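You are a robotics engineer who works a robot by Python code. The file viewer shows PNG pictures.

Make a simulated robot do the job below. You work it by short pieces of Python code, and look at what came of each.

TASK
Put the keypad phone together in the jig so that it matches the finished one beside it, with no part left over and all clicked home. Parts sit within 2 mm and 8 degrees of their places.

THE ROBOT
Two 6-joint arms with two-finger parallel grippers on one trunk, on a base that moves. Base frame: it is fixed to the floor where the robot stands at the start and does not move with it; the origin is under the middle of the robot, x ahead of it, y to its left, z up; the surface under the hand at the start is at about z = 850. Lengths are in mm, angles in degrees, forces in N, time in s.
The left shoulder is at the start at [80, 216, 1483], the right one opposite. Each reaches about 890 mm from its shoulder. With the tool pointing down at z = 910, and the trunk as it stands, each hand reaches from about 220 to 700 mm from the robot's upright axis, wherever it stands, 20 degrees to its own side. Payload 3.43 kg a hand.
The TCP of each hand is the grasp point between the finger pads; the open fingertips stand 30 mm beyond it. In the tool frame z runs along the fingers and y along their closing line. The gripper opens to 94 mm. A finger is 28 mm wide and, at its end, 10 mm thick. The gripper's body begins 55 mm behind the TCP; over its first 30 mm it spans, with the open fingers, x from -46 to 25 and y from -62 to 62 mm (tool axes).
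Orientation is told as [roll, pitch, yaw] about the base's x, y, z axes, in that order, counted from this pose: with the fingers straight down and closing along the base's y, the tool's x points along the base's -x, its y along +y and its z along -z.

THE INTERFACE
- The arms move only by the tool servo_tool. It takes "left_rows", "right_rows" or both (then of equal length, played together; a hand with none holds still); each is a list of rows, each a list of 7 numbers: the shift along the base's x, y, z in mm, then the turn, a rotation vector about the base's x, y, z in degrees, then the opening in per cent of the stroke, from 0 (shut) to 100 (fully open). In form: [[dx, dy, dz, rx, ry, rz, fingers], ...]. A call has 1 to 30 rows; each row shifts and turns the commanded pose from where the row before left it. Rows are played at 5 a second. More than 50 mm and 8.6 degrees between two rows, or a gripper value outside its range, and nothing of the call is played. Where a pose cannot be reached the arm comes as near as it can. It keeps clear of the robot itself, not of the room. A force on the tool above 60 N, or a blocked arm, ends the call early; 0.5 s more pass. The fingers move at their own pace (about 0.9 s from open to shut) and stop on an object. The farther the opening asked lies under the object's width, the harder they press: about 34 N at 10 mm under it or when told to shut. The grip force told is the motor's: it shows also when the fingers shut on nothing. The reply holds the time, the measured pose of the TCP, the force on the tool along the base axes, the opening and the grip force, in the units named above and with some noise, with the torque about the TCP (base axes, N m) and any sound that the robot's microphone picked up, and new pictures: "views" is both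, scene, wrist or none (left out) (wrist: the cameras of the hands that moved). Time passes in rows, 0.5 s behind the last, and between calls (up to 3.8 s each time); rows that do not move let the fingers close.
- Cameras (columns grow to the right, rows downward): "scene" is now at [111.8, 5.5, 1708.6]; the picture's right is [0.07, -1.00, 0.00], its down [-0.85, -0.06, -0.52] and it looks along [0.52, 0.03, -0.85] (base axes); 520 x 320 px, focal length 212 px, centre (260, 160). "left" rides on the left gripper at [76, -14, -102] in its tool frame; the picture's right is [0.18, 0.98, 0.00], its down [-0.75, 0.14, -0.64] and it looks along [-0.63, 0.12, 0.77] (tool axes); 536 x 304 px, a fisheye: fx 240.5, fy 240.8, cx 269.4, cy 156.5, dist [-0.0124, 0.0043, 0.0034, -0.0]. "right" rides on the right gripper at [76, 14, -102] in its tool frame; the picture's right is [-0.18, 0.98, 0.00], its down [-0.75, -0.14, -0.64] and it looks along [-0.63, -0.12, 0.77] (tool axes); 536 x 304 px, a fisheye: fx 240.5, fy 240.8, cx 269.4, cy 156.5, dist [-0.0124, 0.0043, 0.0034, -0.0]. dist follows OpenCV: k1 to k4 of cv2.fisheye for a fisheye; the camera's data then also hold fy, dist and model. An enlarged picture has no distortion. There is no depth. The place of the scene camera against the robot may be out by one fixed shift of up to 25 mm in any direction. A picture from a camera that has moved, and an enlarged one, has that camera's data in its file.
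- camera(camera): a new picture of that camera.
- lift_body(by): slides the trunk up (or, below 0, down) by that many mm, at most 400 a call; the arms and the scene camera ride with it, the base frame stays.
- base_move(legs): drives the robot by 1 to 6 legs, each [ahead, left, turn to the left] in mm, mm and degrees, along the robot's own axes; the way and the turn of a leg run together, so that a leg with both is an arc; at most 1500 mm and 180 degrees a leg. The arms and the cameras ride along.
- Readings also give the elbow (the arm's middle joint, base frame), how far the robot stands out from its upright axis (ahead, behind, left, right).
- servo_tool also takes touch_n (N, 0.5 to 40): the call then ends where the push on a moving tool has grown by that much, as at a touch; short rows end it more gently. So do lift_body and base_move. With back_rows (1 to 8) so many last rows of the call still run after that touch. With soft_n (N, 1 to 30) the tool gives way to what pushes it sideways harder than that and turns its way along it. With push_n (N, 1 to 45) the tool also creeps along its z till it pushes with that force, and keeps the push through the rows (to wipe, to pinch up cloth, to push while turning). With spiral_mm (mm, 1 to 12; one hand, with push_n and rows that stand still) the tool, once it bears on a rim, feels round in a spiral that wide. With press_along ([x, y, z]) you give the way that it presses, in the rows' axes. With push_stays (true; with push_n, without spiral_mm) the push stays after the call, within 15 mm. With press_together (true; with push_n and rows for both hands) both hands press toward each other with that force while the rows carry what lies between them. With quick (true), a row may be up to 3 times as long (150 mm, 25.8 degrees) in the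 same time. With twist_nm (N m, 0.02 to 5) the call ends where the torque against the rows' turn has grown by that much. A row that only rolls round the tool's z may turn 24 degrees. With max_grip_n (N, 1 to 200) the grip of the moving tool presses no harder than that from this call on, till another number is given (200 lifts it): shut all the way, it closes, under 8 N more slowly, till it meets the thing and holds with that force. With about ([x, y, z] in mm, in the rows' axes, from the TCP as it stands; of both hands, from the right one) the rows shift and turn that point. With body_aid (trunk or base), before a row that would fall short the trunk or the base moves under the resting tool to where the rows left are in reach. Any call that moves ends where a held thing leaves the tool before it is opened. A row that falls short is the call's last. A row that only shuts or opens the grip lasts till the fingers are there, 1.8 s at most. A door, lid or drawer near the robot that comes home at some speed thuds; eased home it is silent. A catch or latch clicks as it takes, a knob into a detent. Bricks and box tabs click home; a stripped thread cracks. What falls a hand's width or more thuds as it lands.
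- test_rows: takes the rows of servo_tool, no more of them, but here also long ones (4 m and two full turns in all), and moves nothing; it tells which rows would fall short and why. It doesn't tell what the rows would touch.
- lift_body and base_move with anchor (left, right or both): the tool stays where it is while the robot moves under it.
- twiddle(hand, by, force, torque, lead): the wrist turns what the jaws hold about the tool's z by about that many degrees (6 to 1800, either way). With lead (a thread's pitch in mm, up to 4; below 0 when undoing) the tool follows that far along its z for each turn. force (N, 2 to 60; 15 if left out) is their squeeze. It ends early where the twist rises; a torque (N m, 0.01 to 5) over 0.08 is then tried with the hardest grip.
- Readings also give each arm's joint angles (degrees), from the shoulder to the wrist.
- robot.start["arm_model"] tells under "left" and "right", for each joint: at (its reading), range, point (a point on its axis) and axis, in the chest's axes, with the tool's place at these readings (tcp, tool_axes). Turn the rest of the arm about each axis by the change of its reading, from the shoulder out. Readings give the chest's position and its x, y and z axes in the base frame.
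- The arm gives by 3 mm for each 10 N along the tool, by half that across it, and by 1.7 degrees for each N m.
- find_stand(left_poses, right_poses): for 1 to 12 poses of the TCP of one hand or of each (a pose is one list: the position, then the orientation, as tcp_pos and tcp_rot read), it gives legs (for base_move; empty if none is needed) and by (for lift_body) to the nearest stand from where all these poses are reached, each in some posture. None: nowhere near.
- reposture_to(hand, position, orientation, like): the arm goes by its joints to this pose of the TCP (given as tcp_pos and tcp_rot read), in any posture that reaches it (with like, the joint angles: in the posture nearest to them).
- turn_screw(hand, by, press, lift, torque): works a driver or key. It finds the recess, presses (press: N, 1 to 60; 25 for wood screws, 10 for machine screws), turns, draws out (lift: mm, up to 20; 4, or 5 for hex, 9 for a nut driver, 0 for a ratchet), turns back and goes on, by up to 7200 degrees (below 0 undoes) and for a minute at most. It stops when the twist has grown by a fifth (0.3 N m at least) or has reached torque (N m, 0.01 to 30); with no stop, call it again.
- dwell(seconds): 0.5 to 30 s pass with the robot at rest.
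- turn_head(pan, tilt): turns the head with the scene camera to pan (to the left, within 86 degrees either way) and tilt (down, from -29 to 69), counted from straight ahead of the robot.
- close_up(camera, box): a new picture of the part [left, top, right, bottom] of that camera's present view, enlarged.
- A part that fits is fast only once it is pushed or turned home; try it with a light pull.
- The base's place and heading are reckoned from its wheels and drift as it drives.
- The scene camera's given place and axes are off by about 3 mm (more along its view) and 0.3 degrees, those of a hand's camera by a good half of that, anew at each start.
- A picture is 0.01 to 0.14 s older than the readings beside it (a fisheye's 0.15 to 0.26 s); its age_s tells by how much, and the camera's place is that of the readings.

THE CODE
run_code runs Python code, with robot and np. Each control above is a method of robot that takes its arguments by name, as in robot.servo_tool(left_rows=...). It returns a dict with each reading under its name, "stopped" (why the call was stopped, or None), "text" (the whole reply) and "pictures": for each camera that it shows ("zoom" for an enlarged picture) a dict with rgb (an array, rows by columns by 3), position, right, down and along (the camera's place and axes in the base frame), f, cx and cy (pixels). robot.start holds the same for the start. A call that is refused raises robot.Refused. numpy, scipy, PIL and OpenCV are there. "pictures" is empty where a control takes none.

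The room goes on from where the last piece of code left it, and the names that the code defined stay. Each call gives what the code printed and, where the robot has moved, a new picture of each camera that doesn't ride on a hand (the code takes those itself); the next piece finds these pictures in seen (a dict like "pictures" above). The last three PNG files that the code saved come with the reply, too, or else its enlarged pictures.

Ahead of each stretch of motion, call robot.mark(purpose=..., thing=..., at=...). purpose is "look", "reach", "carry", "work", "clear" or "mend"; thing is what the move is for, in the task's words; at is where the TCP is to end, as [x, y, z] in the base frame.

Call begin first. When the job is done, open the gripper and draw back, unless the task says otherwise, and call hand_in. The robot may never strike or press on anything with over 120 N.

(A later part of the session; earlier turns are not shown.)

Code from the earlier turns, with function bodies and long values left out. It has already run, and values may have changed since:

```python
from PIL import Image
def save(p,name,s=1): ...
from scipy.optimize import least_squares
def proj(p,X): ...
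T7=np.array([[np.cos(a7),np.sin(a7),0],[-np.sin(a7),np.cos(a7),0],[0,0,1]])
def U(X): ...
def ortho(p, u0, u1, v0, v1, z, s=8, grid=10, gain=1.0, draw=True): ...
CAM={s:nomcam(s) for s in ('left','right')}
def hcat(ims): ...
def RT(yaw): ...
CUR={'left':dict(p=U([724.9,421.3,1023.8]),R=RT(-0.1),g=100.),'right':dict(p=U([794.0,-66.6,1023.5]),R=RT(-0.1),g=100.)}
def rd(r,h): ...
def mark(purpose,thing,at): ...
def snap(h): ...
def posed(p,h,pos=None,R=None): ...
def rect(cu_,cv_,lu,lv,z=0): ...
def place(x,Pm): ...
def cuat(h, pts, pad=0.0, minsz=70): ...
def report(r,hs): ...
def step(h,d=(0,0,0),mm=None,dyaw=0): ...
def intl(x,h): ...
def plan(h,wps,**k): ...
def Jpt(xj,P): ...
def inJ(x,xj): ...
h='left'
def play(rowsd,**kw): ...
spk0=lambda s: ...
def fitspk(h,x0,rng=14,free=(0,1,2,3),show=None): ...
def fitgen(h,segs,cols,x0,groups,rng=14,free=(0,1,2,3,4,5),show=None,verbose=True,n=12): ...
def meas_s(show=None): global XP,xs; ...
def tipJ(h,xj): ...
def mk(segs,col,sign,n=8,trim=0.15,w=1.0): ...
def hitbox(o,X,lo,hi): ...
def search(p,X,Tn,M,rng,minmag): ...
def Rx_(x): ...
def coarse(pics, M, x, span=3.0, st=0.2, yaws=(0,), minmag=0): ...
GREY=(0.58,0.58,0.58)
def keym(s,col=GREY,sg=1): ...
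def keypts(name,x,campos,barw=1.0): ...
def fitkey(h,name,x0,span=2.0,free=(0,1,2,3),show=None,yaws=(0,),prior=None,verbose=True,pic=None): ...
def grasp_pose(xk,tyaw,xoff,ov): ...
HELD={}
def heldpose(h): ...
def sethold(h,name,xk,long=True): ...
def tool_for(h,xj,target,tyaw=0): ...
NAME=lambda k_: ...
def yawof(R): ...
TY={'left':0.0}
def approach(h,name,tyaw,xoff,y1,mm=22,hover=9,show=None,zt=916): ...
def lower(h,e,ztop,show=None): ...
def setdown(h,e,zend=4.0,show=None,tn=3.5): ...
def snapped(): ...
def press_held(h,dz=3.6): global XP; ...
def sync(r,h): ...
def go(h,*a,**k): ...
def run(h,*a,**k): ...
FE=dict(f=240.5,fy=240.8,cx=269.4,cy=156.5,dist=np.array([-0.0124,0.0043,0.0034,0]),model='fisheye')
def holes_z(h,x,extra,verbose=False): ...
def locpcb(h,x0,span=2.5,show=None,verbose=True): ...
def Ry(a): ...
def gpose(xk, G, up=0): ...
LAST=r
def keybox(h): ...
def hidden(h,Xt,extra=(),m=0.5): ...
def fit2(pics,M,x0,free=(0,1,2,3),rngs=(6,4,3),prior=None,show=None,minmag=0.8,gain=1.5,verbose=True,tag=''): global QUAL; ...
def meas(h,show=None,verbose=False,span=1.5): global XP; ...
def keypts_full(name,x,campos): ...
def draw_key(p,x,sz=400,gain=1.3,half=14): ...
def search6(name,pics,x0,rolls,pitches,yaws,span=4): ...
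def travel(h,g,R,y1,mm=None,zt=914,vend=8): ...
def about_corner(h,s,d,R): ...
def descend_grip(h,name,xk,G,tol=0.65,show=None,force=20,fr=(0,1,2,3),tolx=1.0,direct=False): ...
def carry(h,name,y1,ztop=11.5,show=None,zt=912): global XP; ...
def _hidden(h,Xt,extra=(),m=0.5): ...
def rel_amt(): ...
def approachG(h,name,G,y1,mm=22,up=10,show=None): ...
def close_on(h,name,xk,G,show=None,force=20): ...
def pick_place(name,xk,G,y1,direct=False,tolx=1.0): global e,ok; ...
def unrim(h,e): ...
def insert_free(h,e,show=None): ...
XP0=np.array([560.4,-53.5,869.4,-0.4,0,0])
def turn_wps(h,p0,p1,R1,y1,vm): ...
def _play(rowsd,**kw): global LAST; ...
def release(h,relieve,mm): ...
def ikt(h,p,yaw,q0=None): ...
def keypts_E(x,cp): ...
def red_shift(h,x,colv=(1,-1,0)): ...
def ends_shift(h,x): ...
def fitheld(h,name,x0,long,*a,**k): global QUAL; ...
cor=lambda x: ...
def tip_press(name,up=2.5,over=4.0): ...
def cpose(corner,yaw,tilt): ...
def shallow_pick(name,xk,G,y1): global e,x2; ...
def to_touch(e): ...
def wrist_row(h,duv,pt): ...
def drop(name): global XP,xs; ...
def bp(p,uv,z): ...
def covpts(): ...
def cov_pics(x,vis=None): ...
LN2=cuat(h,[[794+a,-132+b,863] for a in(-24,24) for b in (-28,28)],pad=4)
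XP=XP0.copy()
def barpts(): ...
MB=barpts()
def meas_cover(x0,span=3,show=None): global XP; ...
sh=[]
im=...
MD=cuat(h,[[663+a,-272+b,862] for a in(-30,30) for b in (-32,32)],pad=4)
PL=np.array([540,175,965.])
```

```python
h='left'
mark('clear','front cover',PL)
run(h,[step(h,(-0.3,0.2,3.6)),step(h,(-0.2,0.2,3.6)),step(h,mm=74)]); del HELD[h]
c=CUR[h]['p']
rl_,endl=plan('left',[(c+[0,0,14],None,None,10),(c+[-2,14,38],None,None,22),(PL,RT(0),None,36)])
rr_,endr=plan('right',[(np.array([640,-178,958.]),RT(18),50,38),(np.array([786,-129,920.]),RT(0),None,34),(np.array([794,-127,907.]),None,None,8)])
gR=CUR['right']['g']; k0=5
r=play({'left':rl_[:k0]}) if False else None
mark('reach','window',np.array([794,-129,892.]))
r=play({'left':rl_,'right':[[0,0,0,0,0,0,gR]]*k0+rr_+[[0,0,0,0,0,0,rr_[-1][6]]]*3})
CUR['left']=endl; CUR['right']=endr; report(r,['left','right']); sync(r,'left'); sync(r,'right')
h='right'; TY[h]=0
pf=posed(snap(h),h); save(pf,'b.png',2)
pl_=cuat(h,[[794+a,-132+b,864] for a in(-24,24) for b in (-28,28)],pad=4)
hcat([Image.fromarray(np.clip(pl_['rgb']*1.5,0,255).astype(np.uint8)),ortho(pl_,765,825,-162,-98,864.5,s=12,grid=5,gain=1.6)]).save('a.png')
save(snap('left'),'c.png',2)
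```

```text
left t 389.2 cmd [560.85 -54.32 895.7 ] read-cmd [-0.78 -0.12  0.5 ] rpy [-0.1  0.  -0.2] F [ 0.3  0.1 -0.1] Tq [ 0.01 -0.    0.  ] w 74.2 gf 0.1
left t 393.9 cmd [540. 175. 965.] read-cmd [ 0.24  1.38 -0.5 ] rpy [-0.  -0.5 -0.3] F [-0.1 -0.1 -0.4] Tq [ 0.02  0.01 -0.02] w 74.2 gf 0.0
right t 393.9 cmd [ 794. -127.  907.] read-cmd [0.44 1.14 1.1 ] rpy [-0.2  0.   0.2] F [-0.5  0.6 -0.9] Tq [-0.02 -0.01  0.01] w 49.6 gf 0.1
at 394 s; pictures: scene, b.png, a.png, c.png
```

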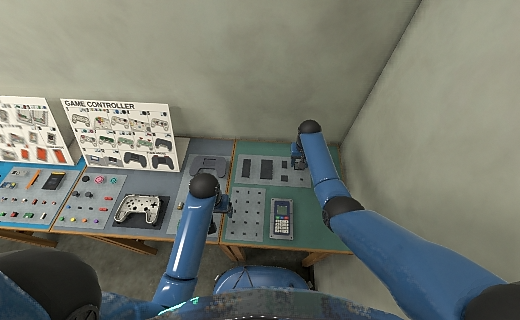

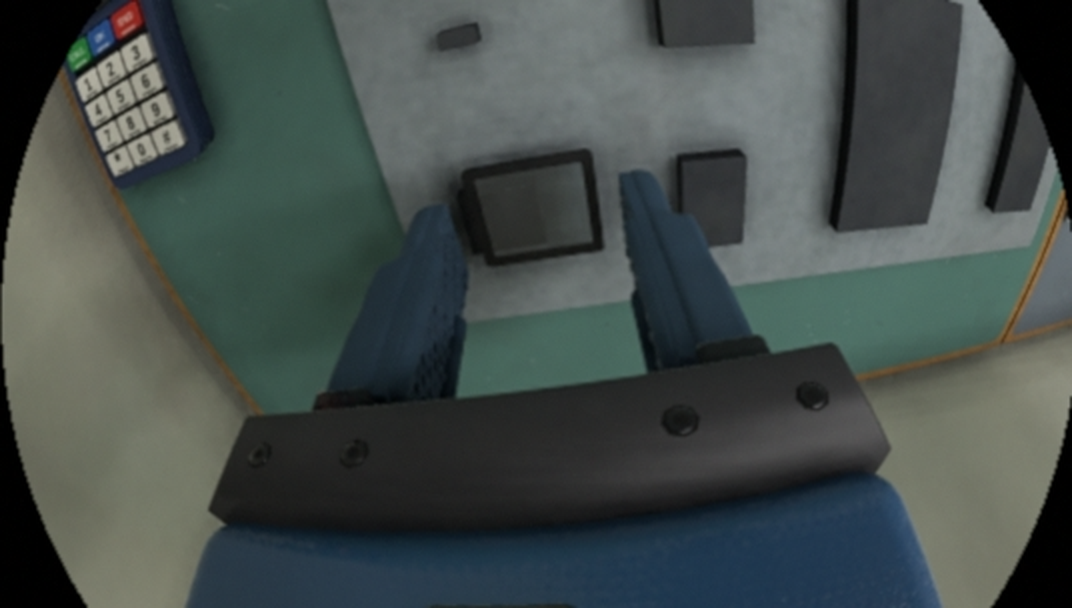

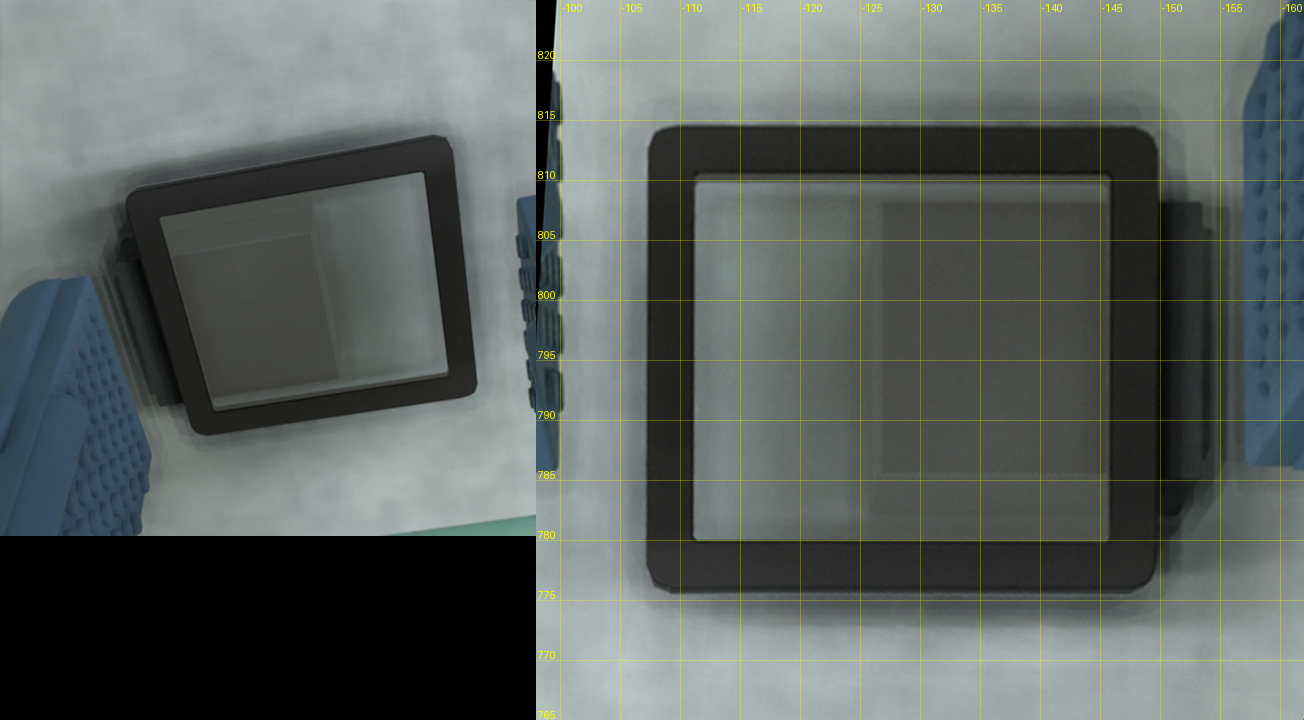

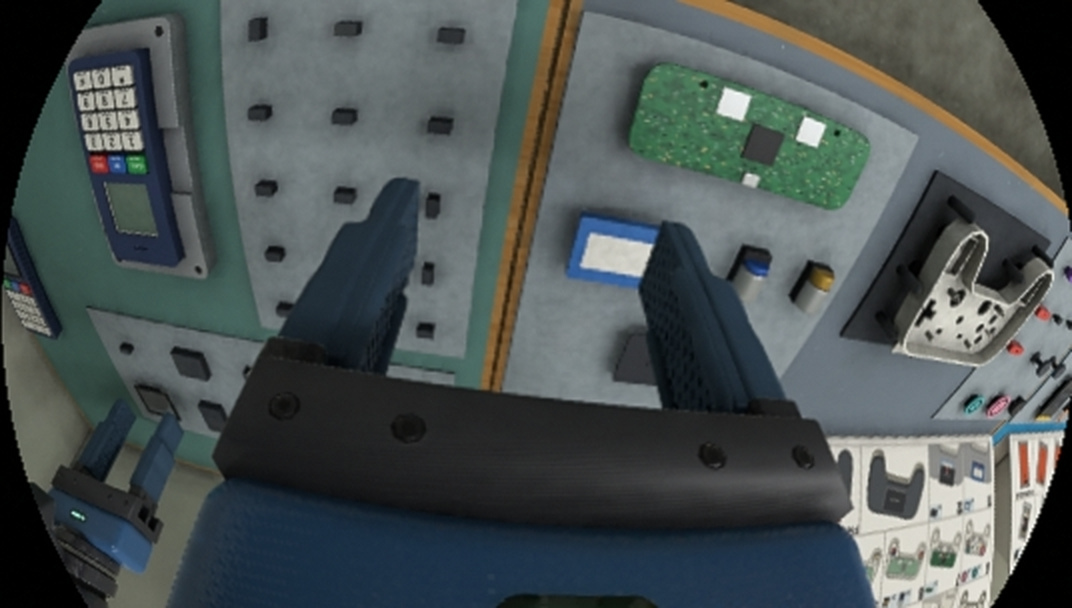

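```python
lo_=rect(0,0,38.5,42.5); li_=rect(0,0,30.5,34.6)
ML=np.vstack([mk([lo_[0],lo_[1],lo_[3]],GREY,0,16,0.12),mk([li_[1],li_[2],li_[3]],GREY,0,14,0.08),mk([rect(0,0,38.5,42.5,-1.4)[2]],GREY,0,10,0.12,0.3)])
def fitlens(x0,span=2,free=(0,1,2,3),show=None,prior=None,M=None,verbose=True):
    M=ML if M is None else M
    x=np.array(x0[:6],float); Xt=U(place(x,M[:,:3]).T).T; p=cuat(h,Xt,pad=7)
    idx=np.where(~_hidden(h,Xt,(),0.3))[0]
    if span: x=coarse([(p,idx)],M,x,span,0.2)
    Xt=U(place(x,M[:,:3]).T).T; idx=np.where(~_hidden(h,Xt,(),0.3))[0]
    return fit2([(p,idx)],M,x,free,(5,3.5,2.5),prior,show,verbose=verbose,tag='lens')
sh=[]
xl=fitlens([795.2,-128.5,864.5,0,0,0],show=sh); x6=fitlens(xl,0,(0,1,2,3,4,5))
g=np.array([xl[0],xl[1]+1.7,xl[2]+30+3.0]); mark('reach','window',g-[0,1.7,5])
go(h,[(g,RT(xl[3]),None,3.5)],still=3)
xl=fitlens(xl,show=sh); print('in tool',intl(xl,h))
LV=cuat('left',[[794+a,-129+b,866] for a in(-24,24) for b in (-34,34)],pad=2,minsz=40)
hcat(sh+[Image.fromarray(np.clip(LV['rgb']*1.5,0,255).astype(np.uint8))]).save('a.png')
```

```text
lens fit [ 795.07 -128.41  864.91   -0.23    0.      0.  ] n 100/100 med 0.19 inl 0.97
lens fit [ 795.11 -128.42  864.81   -0.23   -0.1    -0.24] n 100/100 med 0.07 inl 0.97
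right t 395.6 cmd [ 795.07 -126.71  897.91] read-cmd [1.26 0.62 3.39] rpy [-0.2  0.1 -0.3] F [0.3 0.4 0.6] Tq [ 0.02 -0.01 -0.01] w 49.6 gf 0.0
lens fit [ 794.81 -128.63  864.29   -0.23    0.      0.  ] n 100/100 med 0.09 inl 0.97
in tool [ 0.19 -1.8  33.63]
at 396 s; pictures: scene, a.png
```

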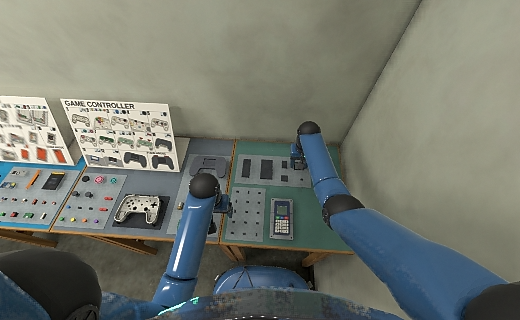

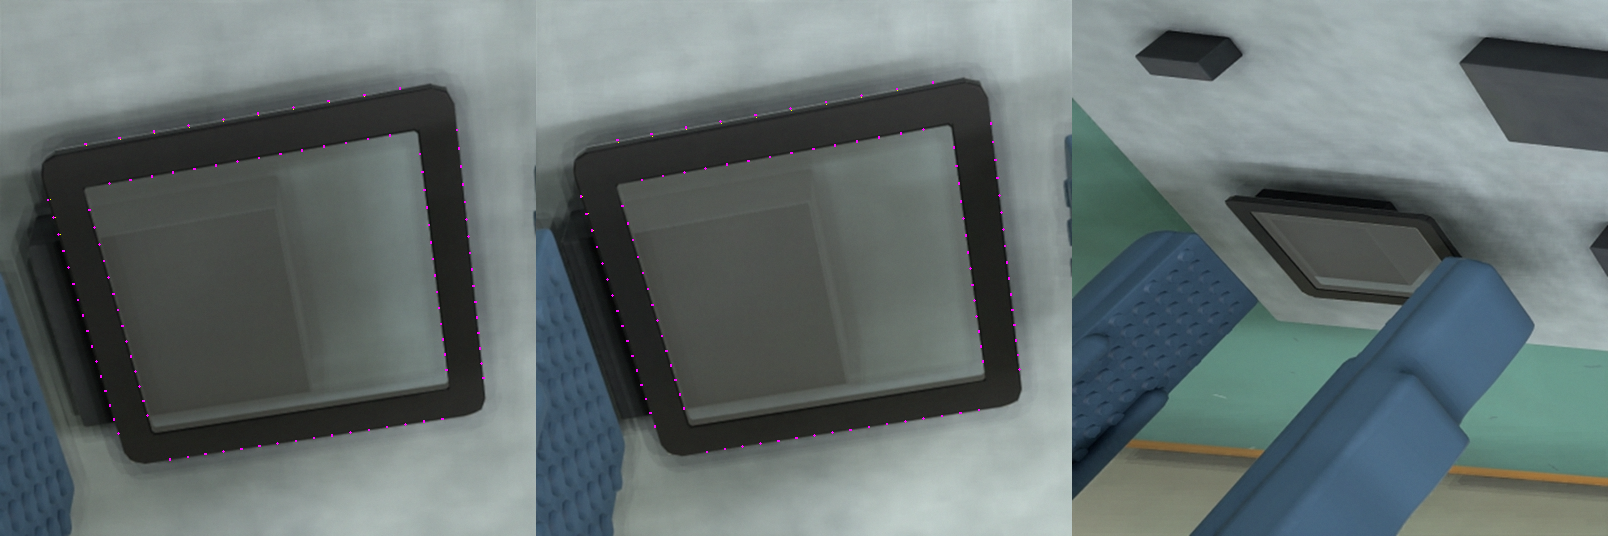

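```python
run(h,[step(h,(0,0,-1.6)),step(h,(0,0,-1.4))]+[step(h,(0,0,-0.7)) for _ in range(11)]+[step(h),step(h)],touch_n=2.5)
sh=[]; x0=xl.copy(); x0[:3]+=CUR[h]['p']*0
xl=fitlens(xl+np.r_[0,0,1.5,0,0,0] if LAST['stopped'] else xl,span=3,show=sh); print('in tool',intl(xl,h))
LV=cuat('left',[[794+a,-129+b,866] for a in(-24,24) for b in (-34,34)],pad=2,minsz=40)
hcat(sh+[Image.fromarray(np.clip(LV['rgb']*1.5,0,255).astype(np.uint8))]).resize((1608,804),Image.BICUBIC).save('a.png')
```

```text
right t 398.9 cmd [ 795.07 -126.71  887.21] read-cmd [ 0.75 -0.22  4.19] rpy [-0.3  0.1 -0.3] F [-0.4 -0.   0.6] Tq [-0.01 -0.02  0.01] w 49.6 gf 0.1
  >> stopped in row 14 (right hand): the force on the tool changed by as much as was asked; the commanded pose now lies on the row's line, as far along as the tool got ["stopped in row 14 (right hand): the force on the tool changed by as much as was asked; the commanded pose now lies on the row's line, as far along as the tool got"]
lens fit [ 794.42 -127.82  866.65   -0.25    0.      0.  ] n 96/100 med 0.14 inl 0.96
in tool [ 1.35 -0.77 24.76]
at 399 s; pictures: scene, a.png
```

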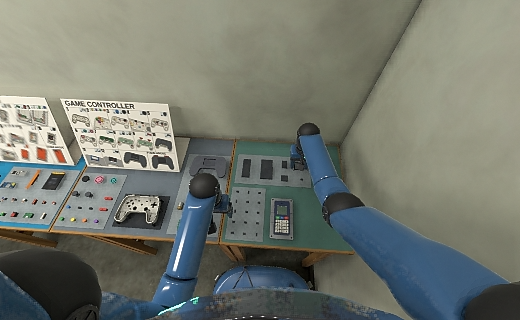

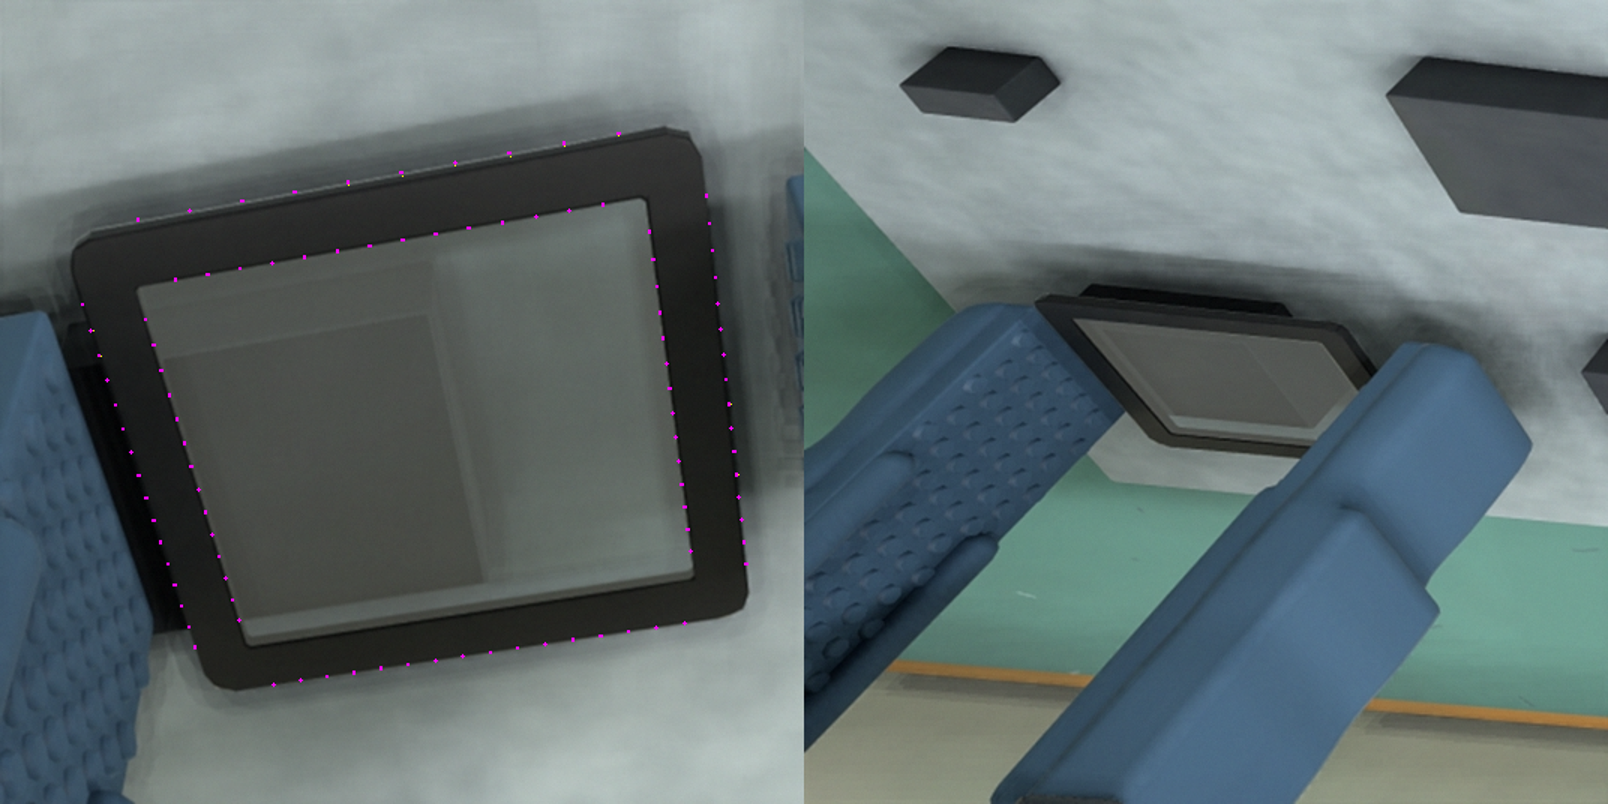

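```python
pR=cuat(h,U(place(xl,ML[:,:3]).T).T,pad=7)
Mo=np.vstack([mk([lo_[0],lo_[1]],GREY,0,16,0.12),mk([li_[2],li_[3]],GREY,0,14,0.08),mk([rect(0,0,38.5,42.5,-1.4)[i] for i in (2,3)],GREY,0,10,0.12,0.2)])
x_=coarse([(LN2,np.arange(len(Mo)))],Mo,np.array([795,-129,864.5,-0.2,0,0.]),4,0.3); s2=[]
xL=fit2([(LN2,np.arange(len(Mo)))],Mo,x_,(0,1,2,3),(6,4,2.5),None,s2,tag='LN2')
obs=[(pR,xl,np.array([427,316])/1.5),(LN2,xL,np.array([755,378])/3.5+[120,160])]
s=least_squares(lambda P: np.concatenate([proj(p_,place(x__,P))-uv for p_,x__,uv in obs]),[-8,2,-3.]); print('riser corner in lens frame',s.x,s.fun)
TZ0=intl(xl,h)[2]
t=intl(xl,h); d=CUR[h]['R']@np.array([t[0]-1.0,t[1],0]); d[2]=0.9
run(h,[step(h,d),step(h),step(h)])
sh=[]; xl=fitlens(xl,span=2,show=sh); print('in tool',intl(xl,h),'tips over riser',intl(xl,h)[2]-TZ0)
hcat(sh+s2).save('a.png')
```

```text
LN2 fit [ 794.84 -125.99  866.79   -0.28    0.      0.  ] n 80/80 med 0.20 inl 1.00
riser corner in lens frame [-8.71  2.38 -2.36] [-0.27 -0.66  0.05  1.2 ]
right t 399.6 cmd [ 795.46 -127.7   892.3 ] read-cmd [ 1.57  0.81 -0.6 ] rpy [-0.2  0.1 -0.3] F [-0.7  0.2  0.9] Tq [-0.06 -0.01  0.01] w 49.6 gf 0.0
lens fit [ 793.72 -127.55  867.21   -0.25    0.      0.  ] n 100/100 med 0.10 inl 0.98
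in tool [ 1.7   0.23 25.1 ] tips over riser 0.33894180187408907
at 400 s; pictures: scene, a.png
```

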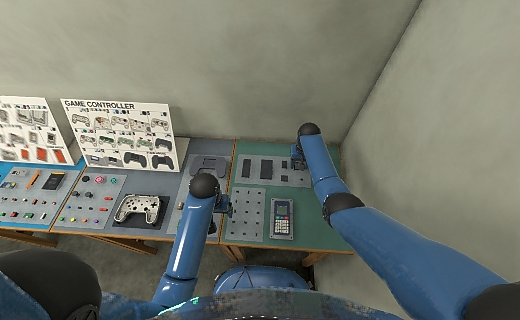

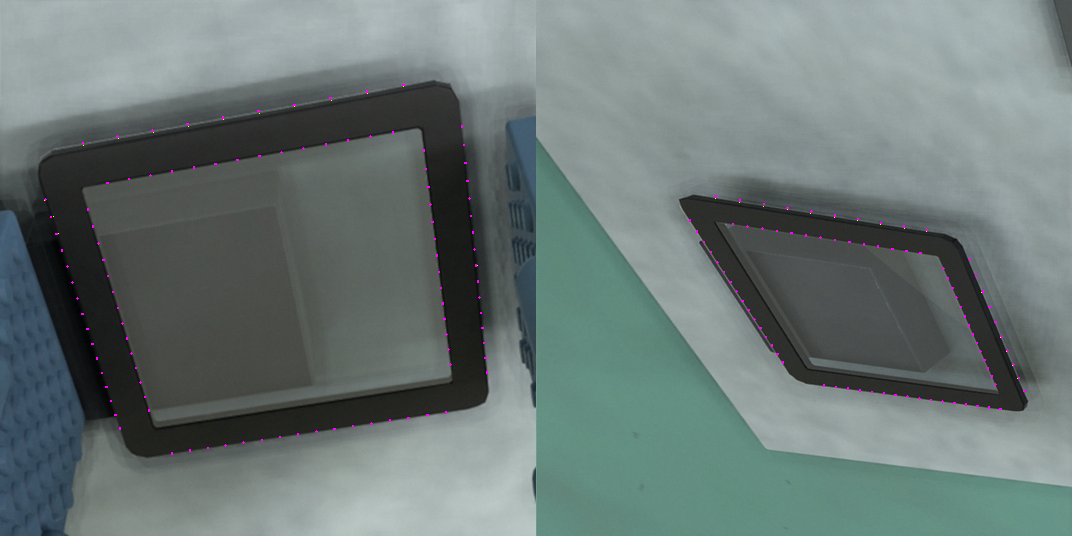

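```python
run(h,[step(h,mm=0),step(h)],max_grip_n=15)
sh=[]; xl2=fitlens(xl,span=1,show=sh); x6=fitlens(xl2,0,(0,1,2,3,4,5)); print('in tool',intl(xl2,h),LAST['right_gripper_width'])
LV=cuat('left',[[794+a,-129+b,866] for a in(-24,24) for b in (-34,34)],pad=2,minsz=40)
hcat(sh+[Image.fromarray(np.clip(LV['rgb']*1.5,0,255).astype(np.uint8))]).resize((1608,804),Image.BICUBIC).save('a.png')
```

```text
right t 401.0 cmd [ 795.46 -127.7   892.3 ] read-cmd [ 1.34  0.64 -0.4 ] rpy [-0.2  0.2 -0.3] F [-0.6  0.6  0.1] Tq [-0.01  0.   -0.01] w 42.3 gf 11.7
lens fit [ 794.29 -127.43  866.85   -0.      0.      0.  ] n 78/85 med 0.23 inl 0.95
lens fit [ 794.27 -127.43  866.87   -0.08   -0.24    0.27] n 83/85 med 0.14 inl 0.96
in tool [ 1.08  0.35 25.45] 42.3
at 401 s; pictures: scene, a.png
```

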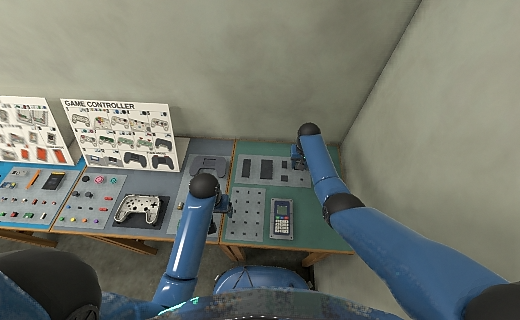

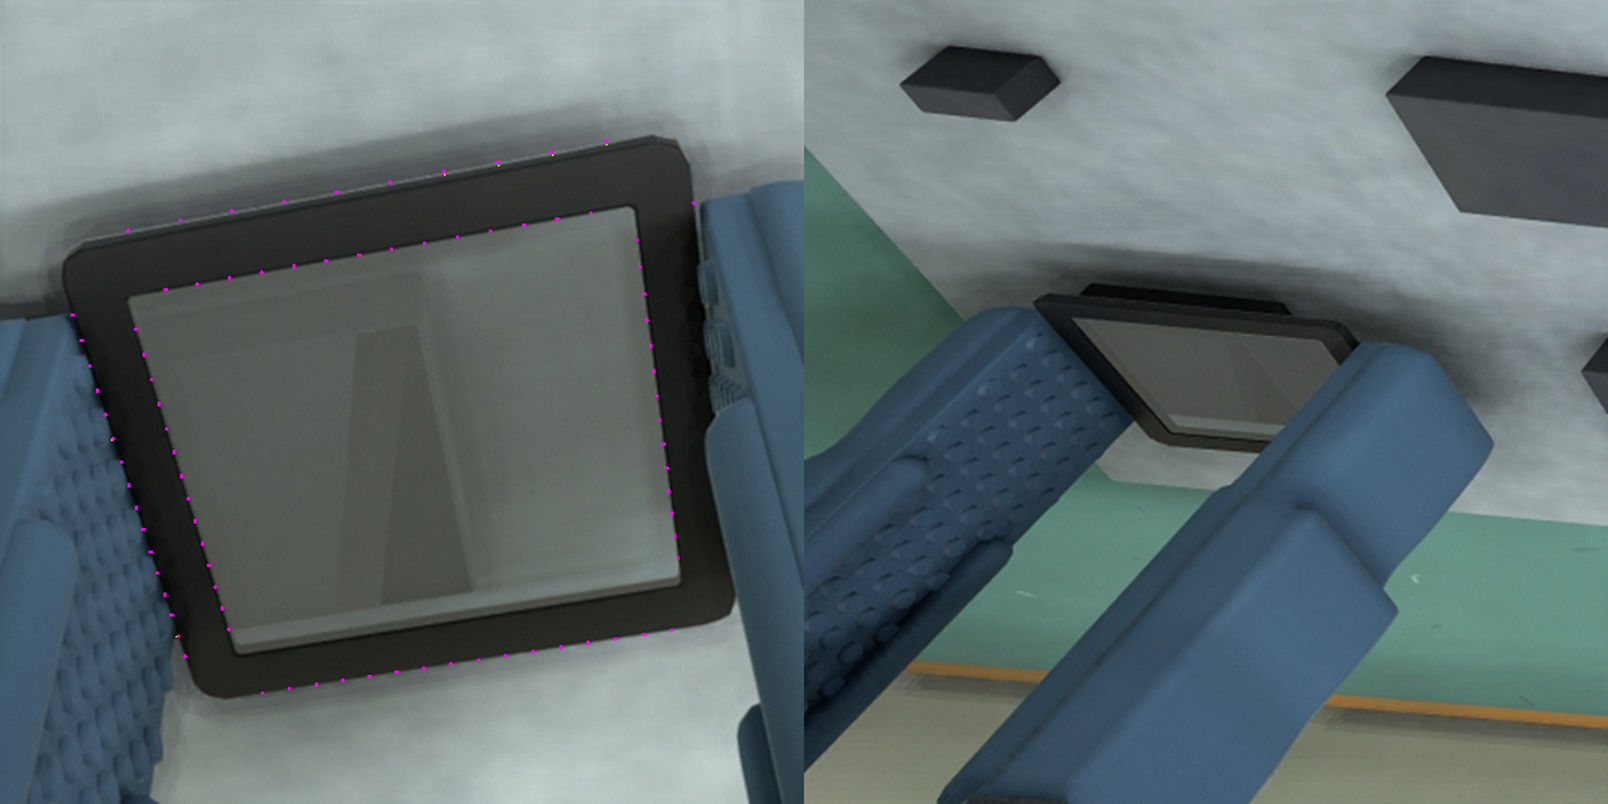

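```python
ML[:,:2]*=1.012
xl=fitlens(xl2+np.r_[0.9,0,-1.5,0,0,0],span=1)
HELD[h]=dict(name='lens',t=intl(xl,h),R=CUR[h]['R'].T@Rx_(xl),long=True); print(HELD[h]['t'])
XP=XP0+np.r_[0,0,1.0,0.1,0,0]
g,R=tool_for(h,XP,[27,0,12.0]); c=CUR[h]['p']; print(g,ikt(h,g,R))
mark('carry','window',g-[0,0,7.5])
go(h,[(c+[0,0,5],None,None,3.5),(c+[-4,1.5,20],None,None,12),(c+[-25,9,27],None,None,25),(g+[10,-3.5,6],R,None,32),(g,None,None,5)],still=3)
print(LAST['right_gripper_width'])
def meas_lens(x0,span=3,show=None,held=True):
    global XP,xl
    x=np.array(x0,float); Xt=U(place(x,MB[:,:3]).T).T; p=cuat(h,Xt,pad=10)
    q=proj(posed(FE,h),Xt@T7); idx=np.where(~_hidden(h,Xt,(),0.8)&(q[:,1]>4))[0]
    x=coarse([(p,idx)],MB,x,span,0.2); x=fit2([(p,idx)],MB,x,(0,1,2,3),(6,4,3),None,verbose=False)
    xf=fit2([(p,idx)],MB,x,(0,1,2,3,4,5),(3,2.5),None,verbose=False)
    x=fit2([(p,idx)],MB,x,(0,1,2,3,4,5),(3,2.5),[(4,0,0.3),(5,0,0.3)],show,verbose=False); q1=dict(QUAL); XP=x
    hp=heldpose(h) if held else np.r_[Jpt(XP,[27,0,4.6]),XP[3],0,0]
    xl=fitlens(hp,span=0.6 if held else 1.5,show=show,M=MLi,verbose=False)
    e=inJ(xl,XP)-[27,0,0,0]
    print('lens err',e,'| slip',(xl-hp)[:4],'| pcb',XP,'free tilt',xf[4:],'q %.2f n%d / %.2f'%(q1['inl'],q1['n'],QUAL['inl']))
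    return e
MLi=ML[ML[:,10]>0.5]
sh=[]; e=meas_lens(XP,4,sh); hcat(sh).save('a.png')
pw=cuat(h,[Jpt(XP,[27+a,b,3]) for a in(-28,26) for b in (-32,32)],pad=2); save(pw,'b.png',2)
```

```text
lens fit [ 795.2  -127.59  865.26    0.01    0.      0.  ] n 71/71 med 0.16 inl 0.99
[ 0.16  0.2  27.04]
[587.65 -53.75 909.44] (array([-28.,  -1.,   0.,  99.,  -0., -99.,  28.]), 0.0)
right t 404.5 cmd [587.65 -53.75 909.44] read-cmd [ 0.12  0.9  -0.64] rpy [-0.3  0.1 -0.7] F [-0.5  1.1 -0.5] Tq [ 0.04  0.   -0.04] w 42.3 gf 12.6
42.3
lens err [ 0.88  1.21  9.87 -0.34] | slip [ 0.03  0.   -0.05 -0.02] | pcb [559.62 -54.85 872.41  -0.07   0.04  -0.14] free tilt [ 0.23 -0.9 ] q 1.00 n132 / 1.00
at 405 s; pictures: scene, a.png, b.png
```

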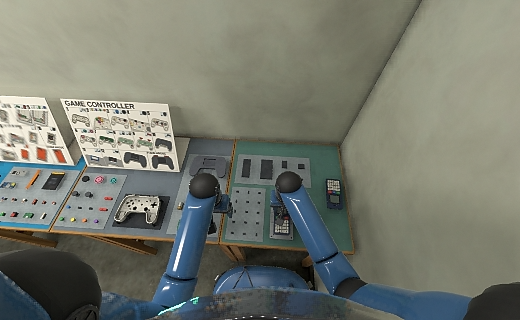

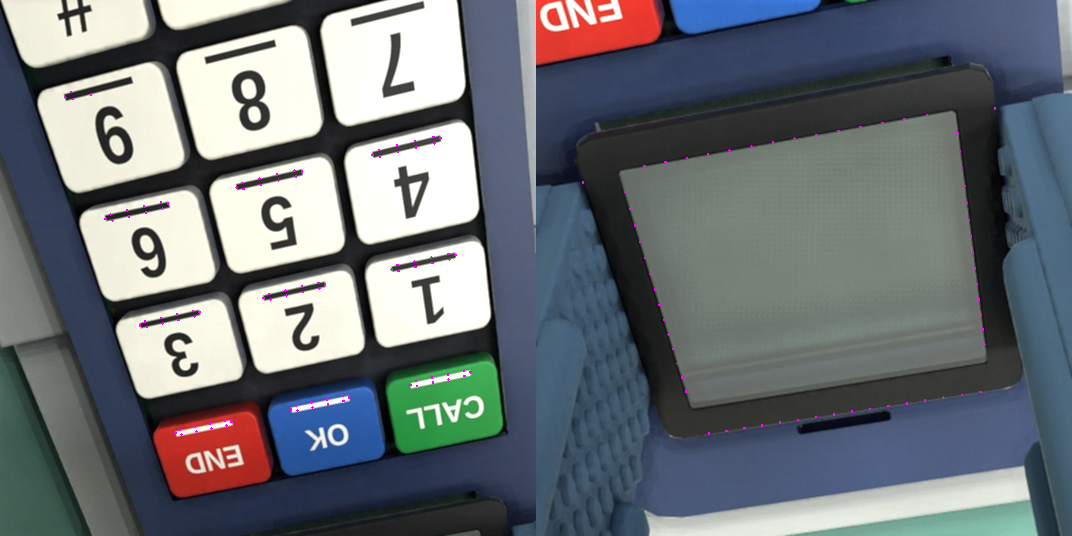

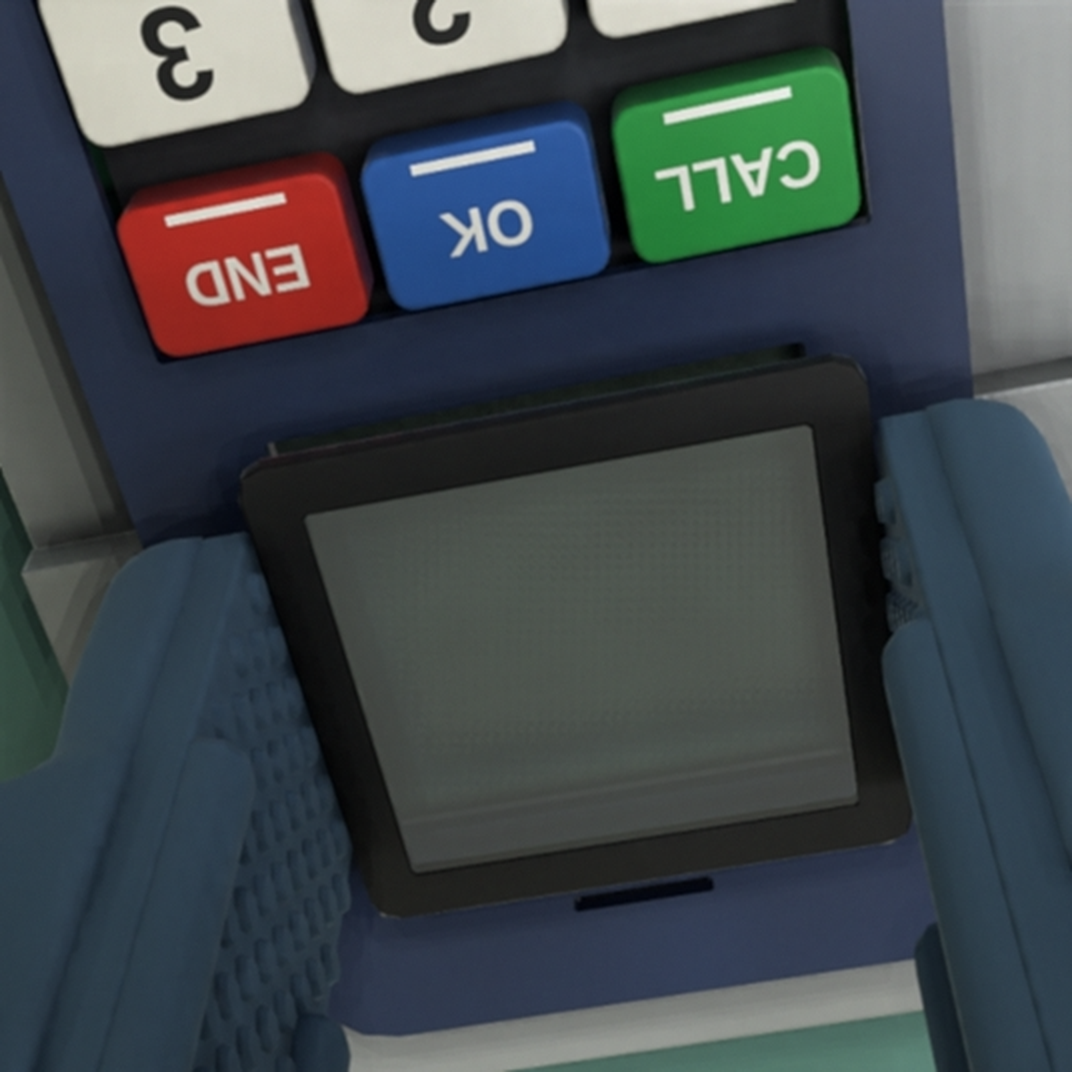

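```python
def bpJ(p,uv,z):
    return least_squares(lambda x: proj(p,place(XP,np.array([x[0],x[1],z])))-np.array(uv,float),[10,0.]).x
for z in (2.1,3.1):
    print(z,[bpJ(pw,np.array(t)/2,z).round(2).tolist() for t in [(270,441),(803,342),(160,363),(871,219),(578,912),(713,890)]])
d=np.array([-e[0],-e[1],6.9-e[2]])
run(h,[step(h,d*[0.5,0.5,0.3],dyaw=-e[3]),step(h,d*[0.4,0.4,0.4]),step(h,d*[0.1,0.1,0.3]),step(h),step(h)])
sh=[]; e=meas_lens(XP,2.5,sh)
LV=cuat('left',[Jpt(XP,[27+a,b,3]) for a in(-30,30) for b in (-32,32)],pad=2,minsz=40)
pw=cuat(h,[Jpt(XP,[27+a,b,3]) for a in(-28,26) for b in (-32,32)],pad=2)
hcat([Image.fromarray(np.clip(x_['rgb']*1.5,0,255).astype(np.uint8)) for x_ in (pw,LV)]).resize((1608,804),Image.BICUBIC).save('a.png')
```

```text
2.1 [[9.84, -18.94], [10.01, 19.21], [2.9, -24.75], [2.65, 24.68], [55.13, -5.76], [55.02, 5.82]]
3.1 [[9.44, -18.68], [9.61, 19.18], [2.55, -24.45], [2.31, 24.61], [54.39, -5.6], [54.29, 5.89]]
right t 405.6 cmd [586.77 -54.96 906.47] read-cmd [-0.45  0.98 -1.97] rpy [-0.3  0.1 -0.3] F [ 0.5 -0.6  0.1] Tq [ 0.01 -0.03  0.  ] w 42.3 gf 12.0
lens err [0.22 0.22 7.02 0.2 ] | slip [ 0.04 -0.   -0.06 -0.01] | pcb [559.4  -55.03 872.28  -0.2    0.02  -0.14] free tilt [ 0.11 -0.86] q 1.00 n132 / 1.00
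at 406 s; pictures: scene, a.png
```

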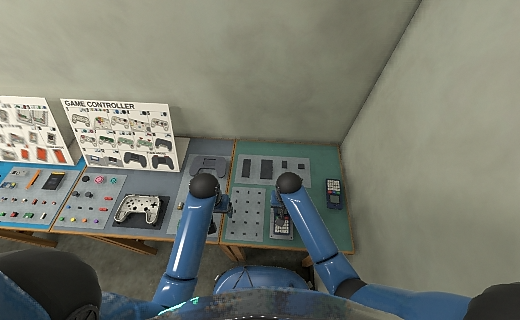

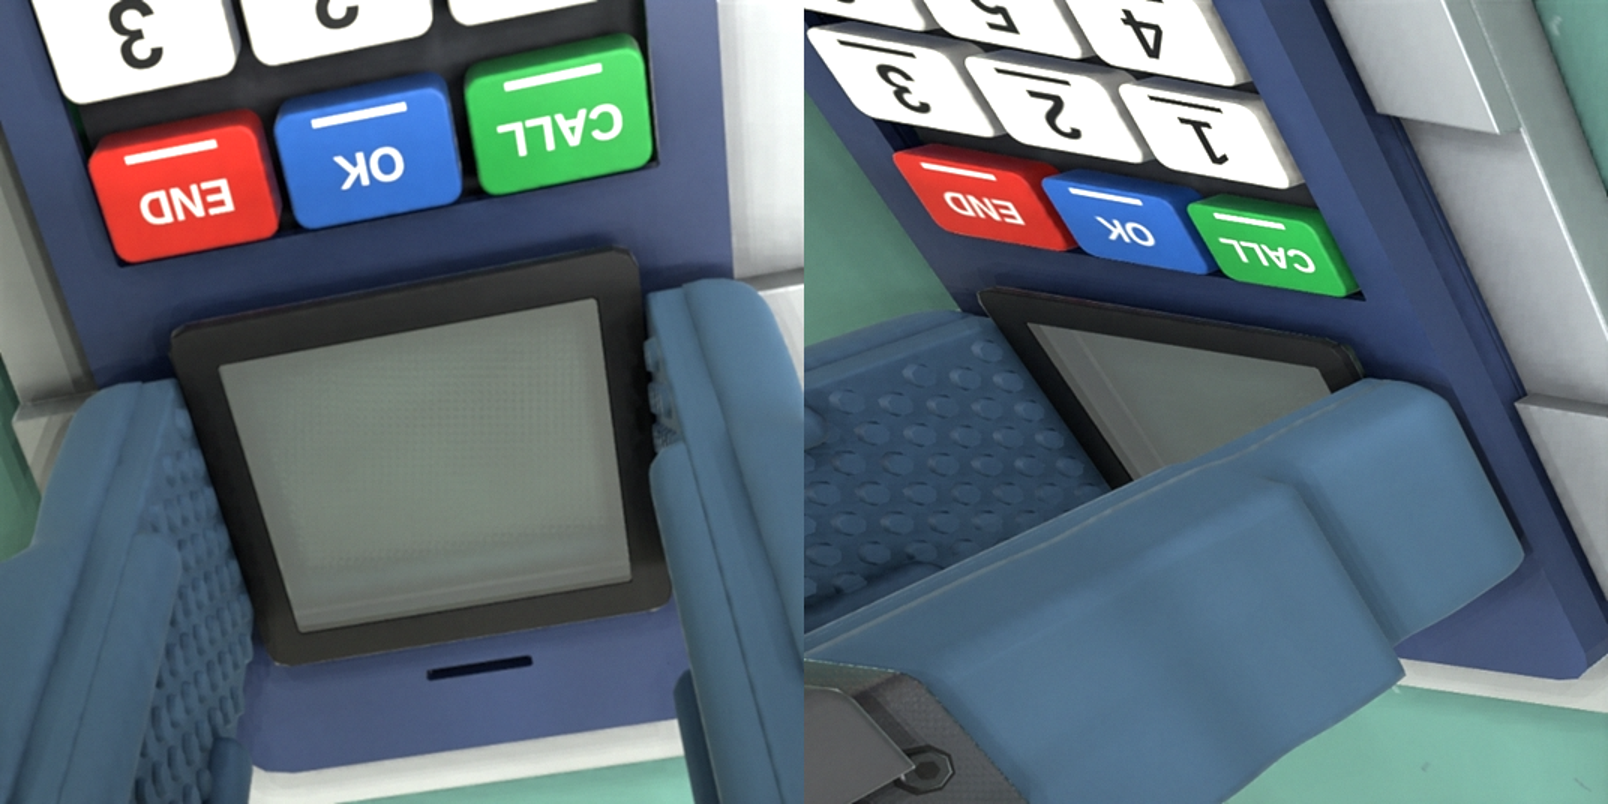

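```python
run(h,[step(h,(0,-0.03,-0.5)) for _ in range(9)]+[step(h),step(h)],touch_n=3)
print(snapped())
sh=[]; e=meas_lens(XP,2.5,sh)
def views():
    global LV,pw
    LV=cuat('left',[Jpt(XP,[27+a,b,3]) for a in(-30,30) for b in (-32,32)],pad=2,minsz=40)
    pw=cuat(h,[Jpt(XP,[27+a,b,3]) for a in(-28,26) for b in (-32,32)],pad=2)
    hcat([Image.fromarray(np.clip(x_['rgb']*1.5,0,255).astype(np.uint8)) for x_ in (pw,LV)]).resize((1608,804),Image.BICUBIC).save('a.png')
views()
```

```text
right t 407.8 cmd [586.77 -55.23 901.97] read-cmd [0.55 2.03 0.33] rpy [-0.3  0.1 -0.3] F [-0.4  0.7  0. ] Tq [0.04 0.02 0.01] w 42.2 gf 13.3
  >> stopped in row 8 (right hand): the force on the tool changed by as much as was asked; the commanded pose now lies on the row's line, as far along as the tool got ["stopped in row 8 (right hand): the force on the tool changed by as much as was asked; the commanded pose now lies on the row's line, as far along as the tool got"]
False
lens err [ 0.47 -0.39  4.67  0.17] | slip [ 0.04  0.01 -0.06 -0.01] | pcb [559.7  -52.66 870.46  -0.17  -0.03  -0.13] free tilt [-0.23 -0.86] q 1.00 n133 / 1.00
at 408 s; pictures: scene, a.png
```

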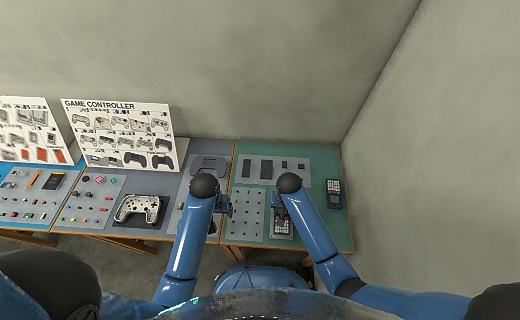

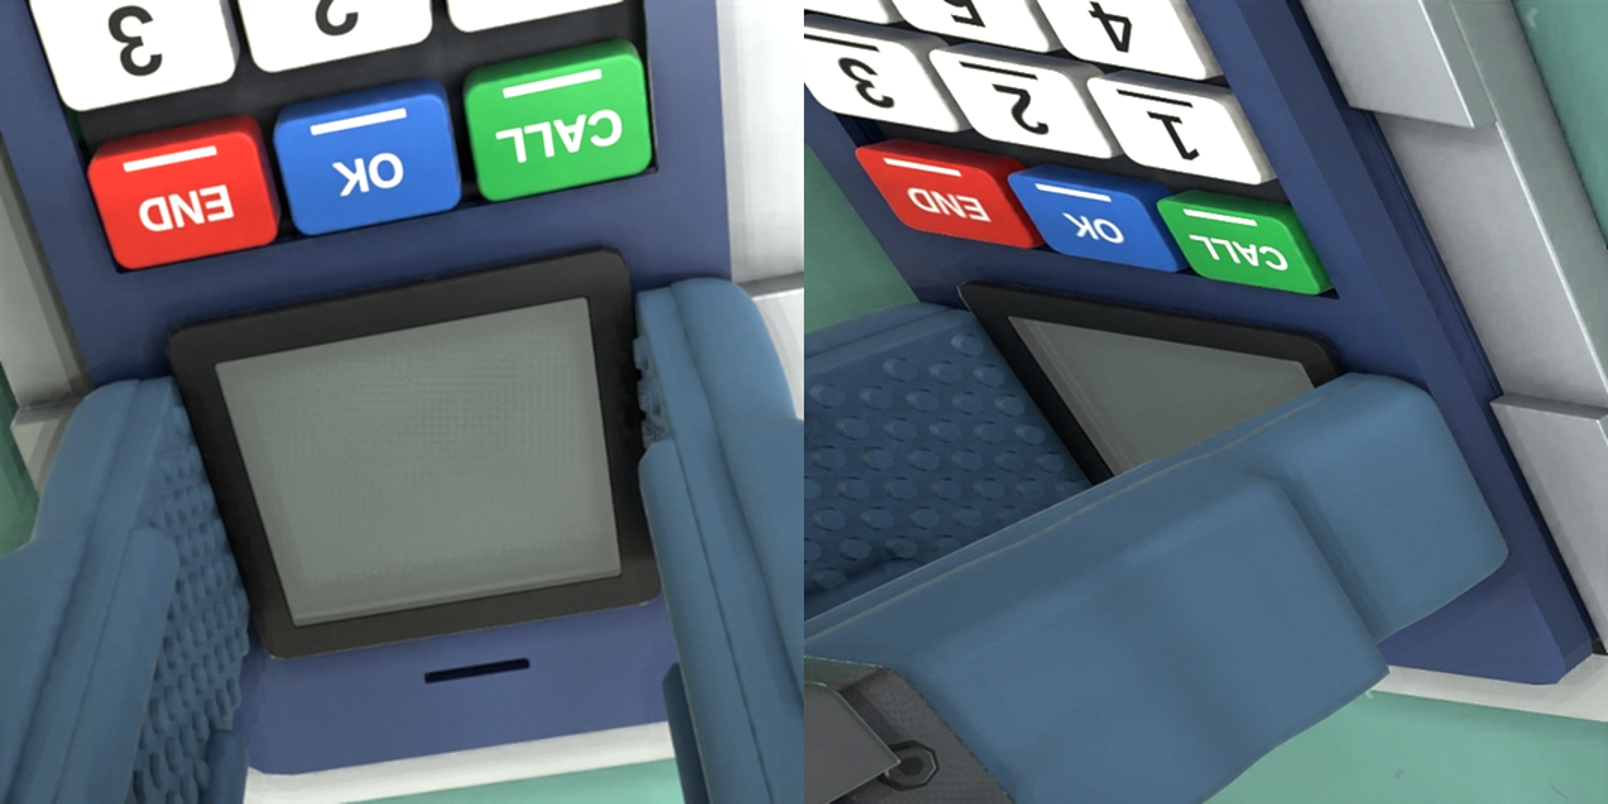

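```python
run(h,[step(h,(-0.25,0.5,0))]+[step(h,(0,0,-0.45)) for _ in range(3)]+[step(h),step(h)])
print(snapped())
sh=[]; e=meas_lens(XP,2.5,sh); views()
```

```text
right t 409.1 cmd [587.08 -52.7  900.95] read-cmd [ 0.27 -0.3   1.15] rpy [-0.3  0.2 -0.3] F [-0.8  0.1  3. ] Tq [-0.05  0.11  0.02] w 42.2 gf 13.6
False
lens err [ 0.48 -0.41  4.47  0.14] | slip [ 0.04  0.01 -0.07 -0.02] | pcb [559.39 -52.16 869.32  -0.15  -0.04  -0.09] free tilt [-0.26 -0.62] q 1.00 n132 / 1.00
at 409 s; pictures: scene, a.png
```

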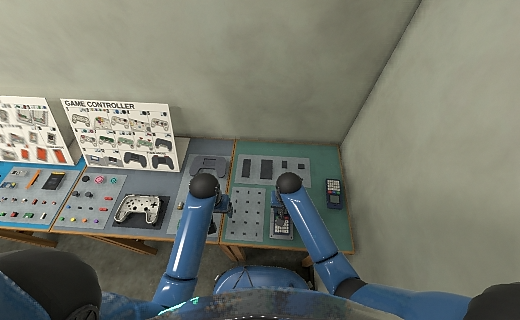

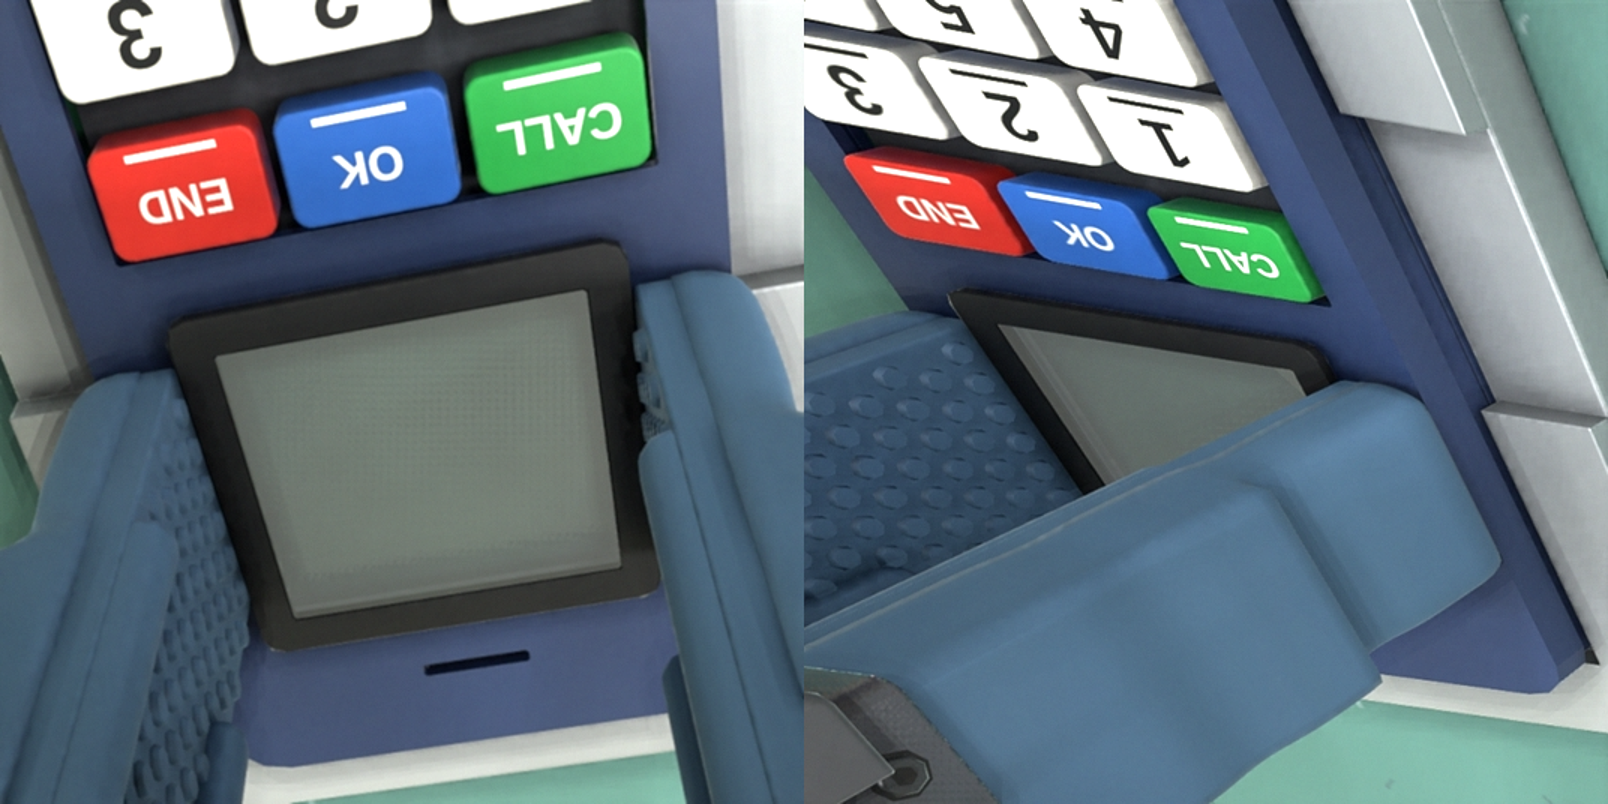

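```python
run(h,[step(h,mm=46.5),step(h),step(h)]); print(snapped())
hp0=heldpose(h); del HELD[h]
sh=[]; e=meas_lens(XP,2.0,sh,held=False); x6=fitlens(xl,0,(0,1,2,3,4,5),M=MLi); print('6dof',inJ(x6,XP)-[27,0,0,0],x6[4:]-XP[4:]); views()
```

```text
right t 410.8 cmd [587.08 -52.7  900.95] read-cmd [ 0.31 -0.    1.25] rpy [-0.3 -0.2 -0.3] F [0.8 0.2 3. ] Tq [-0.04  0.03 -0.01] w 46.3 gf 0.1
False
lens err [0.25 0.33 4.36 0.35] | slip [ 0.25  0.33 -0.24  0.35] | pcb [559.26 -51.99 868.8   -0.46  -0.04  -0.2 ] free tilt [-0.27 -1.28] q 1.00 n130 / 0.84
lens fit [586.58 -51.87 873.13  -0.18  -0.31  -0.24] n 80/81 med 0.14 inl 0.84
6dof [0.33 0.34 4.24 0.27] [-0.27 -0.04]
at 411 s; pictures: scene, a.png
```

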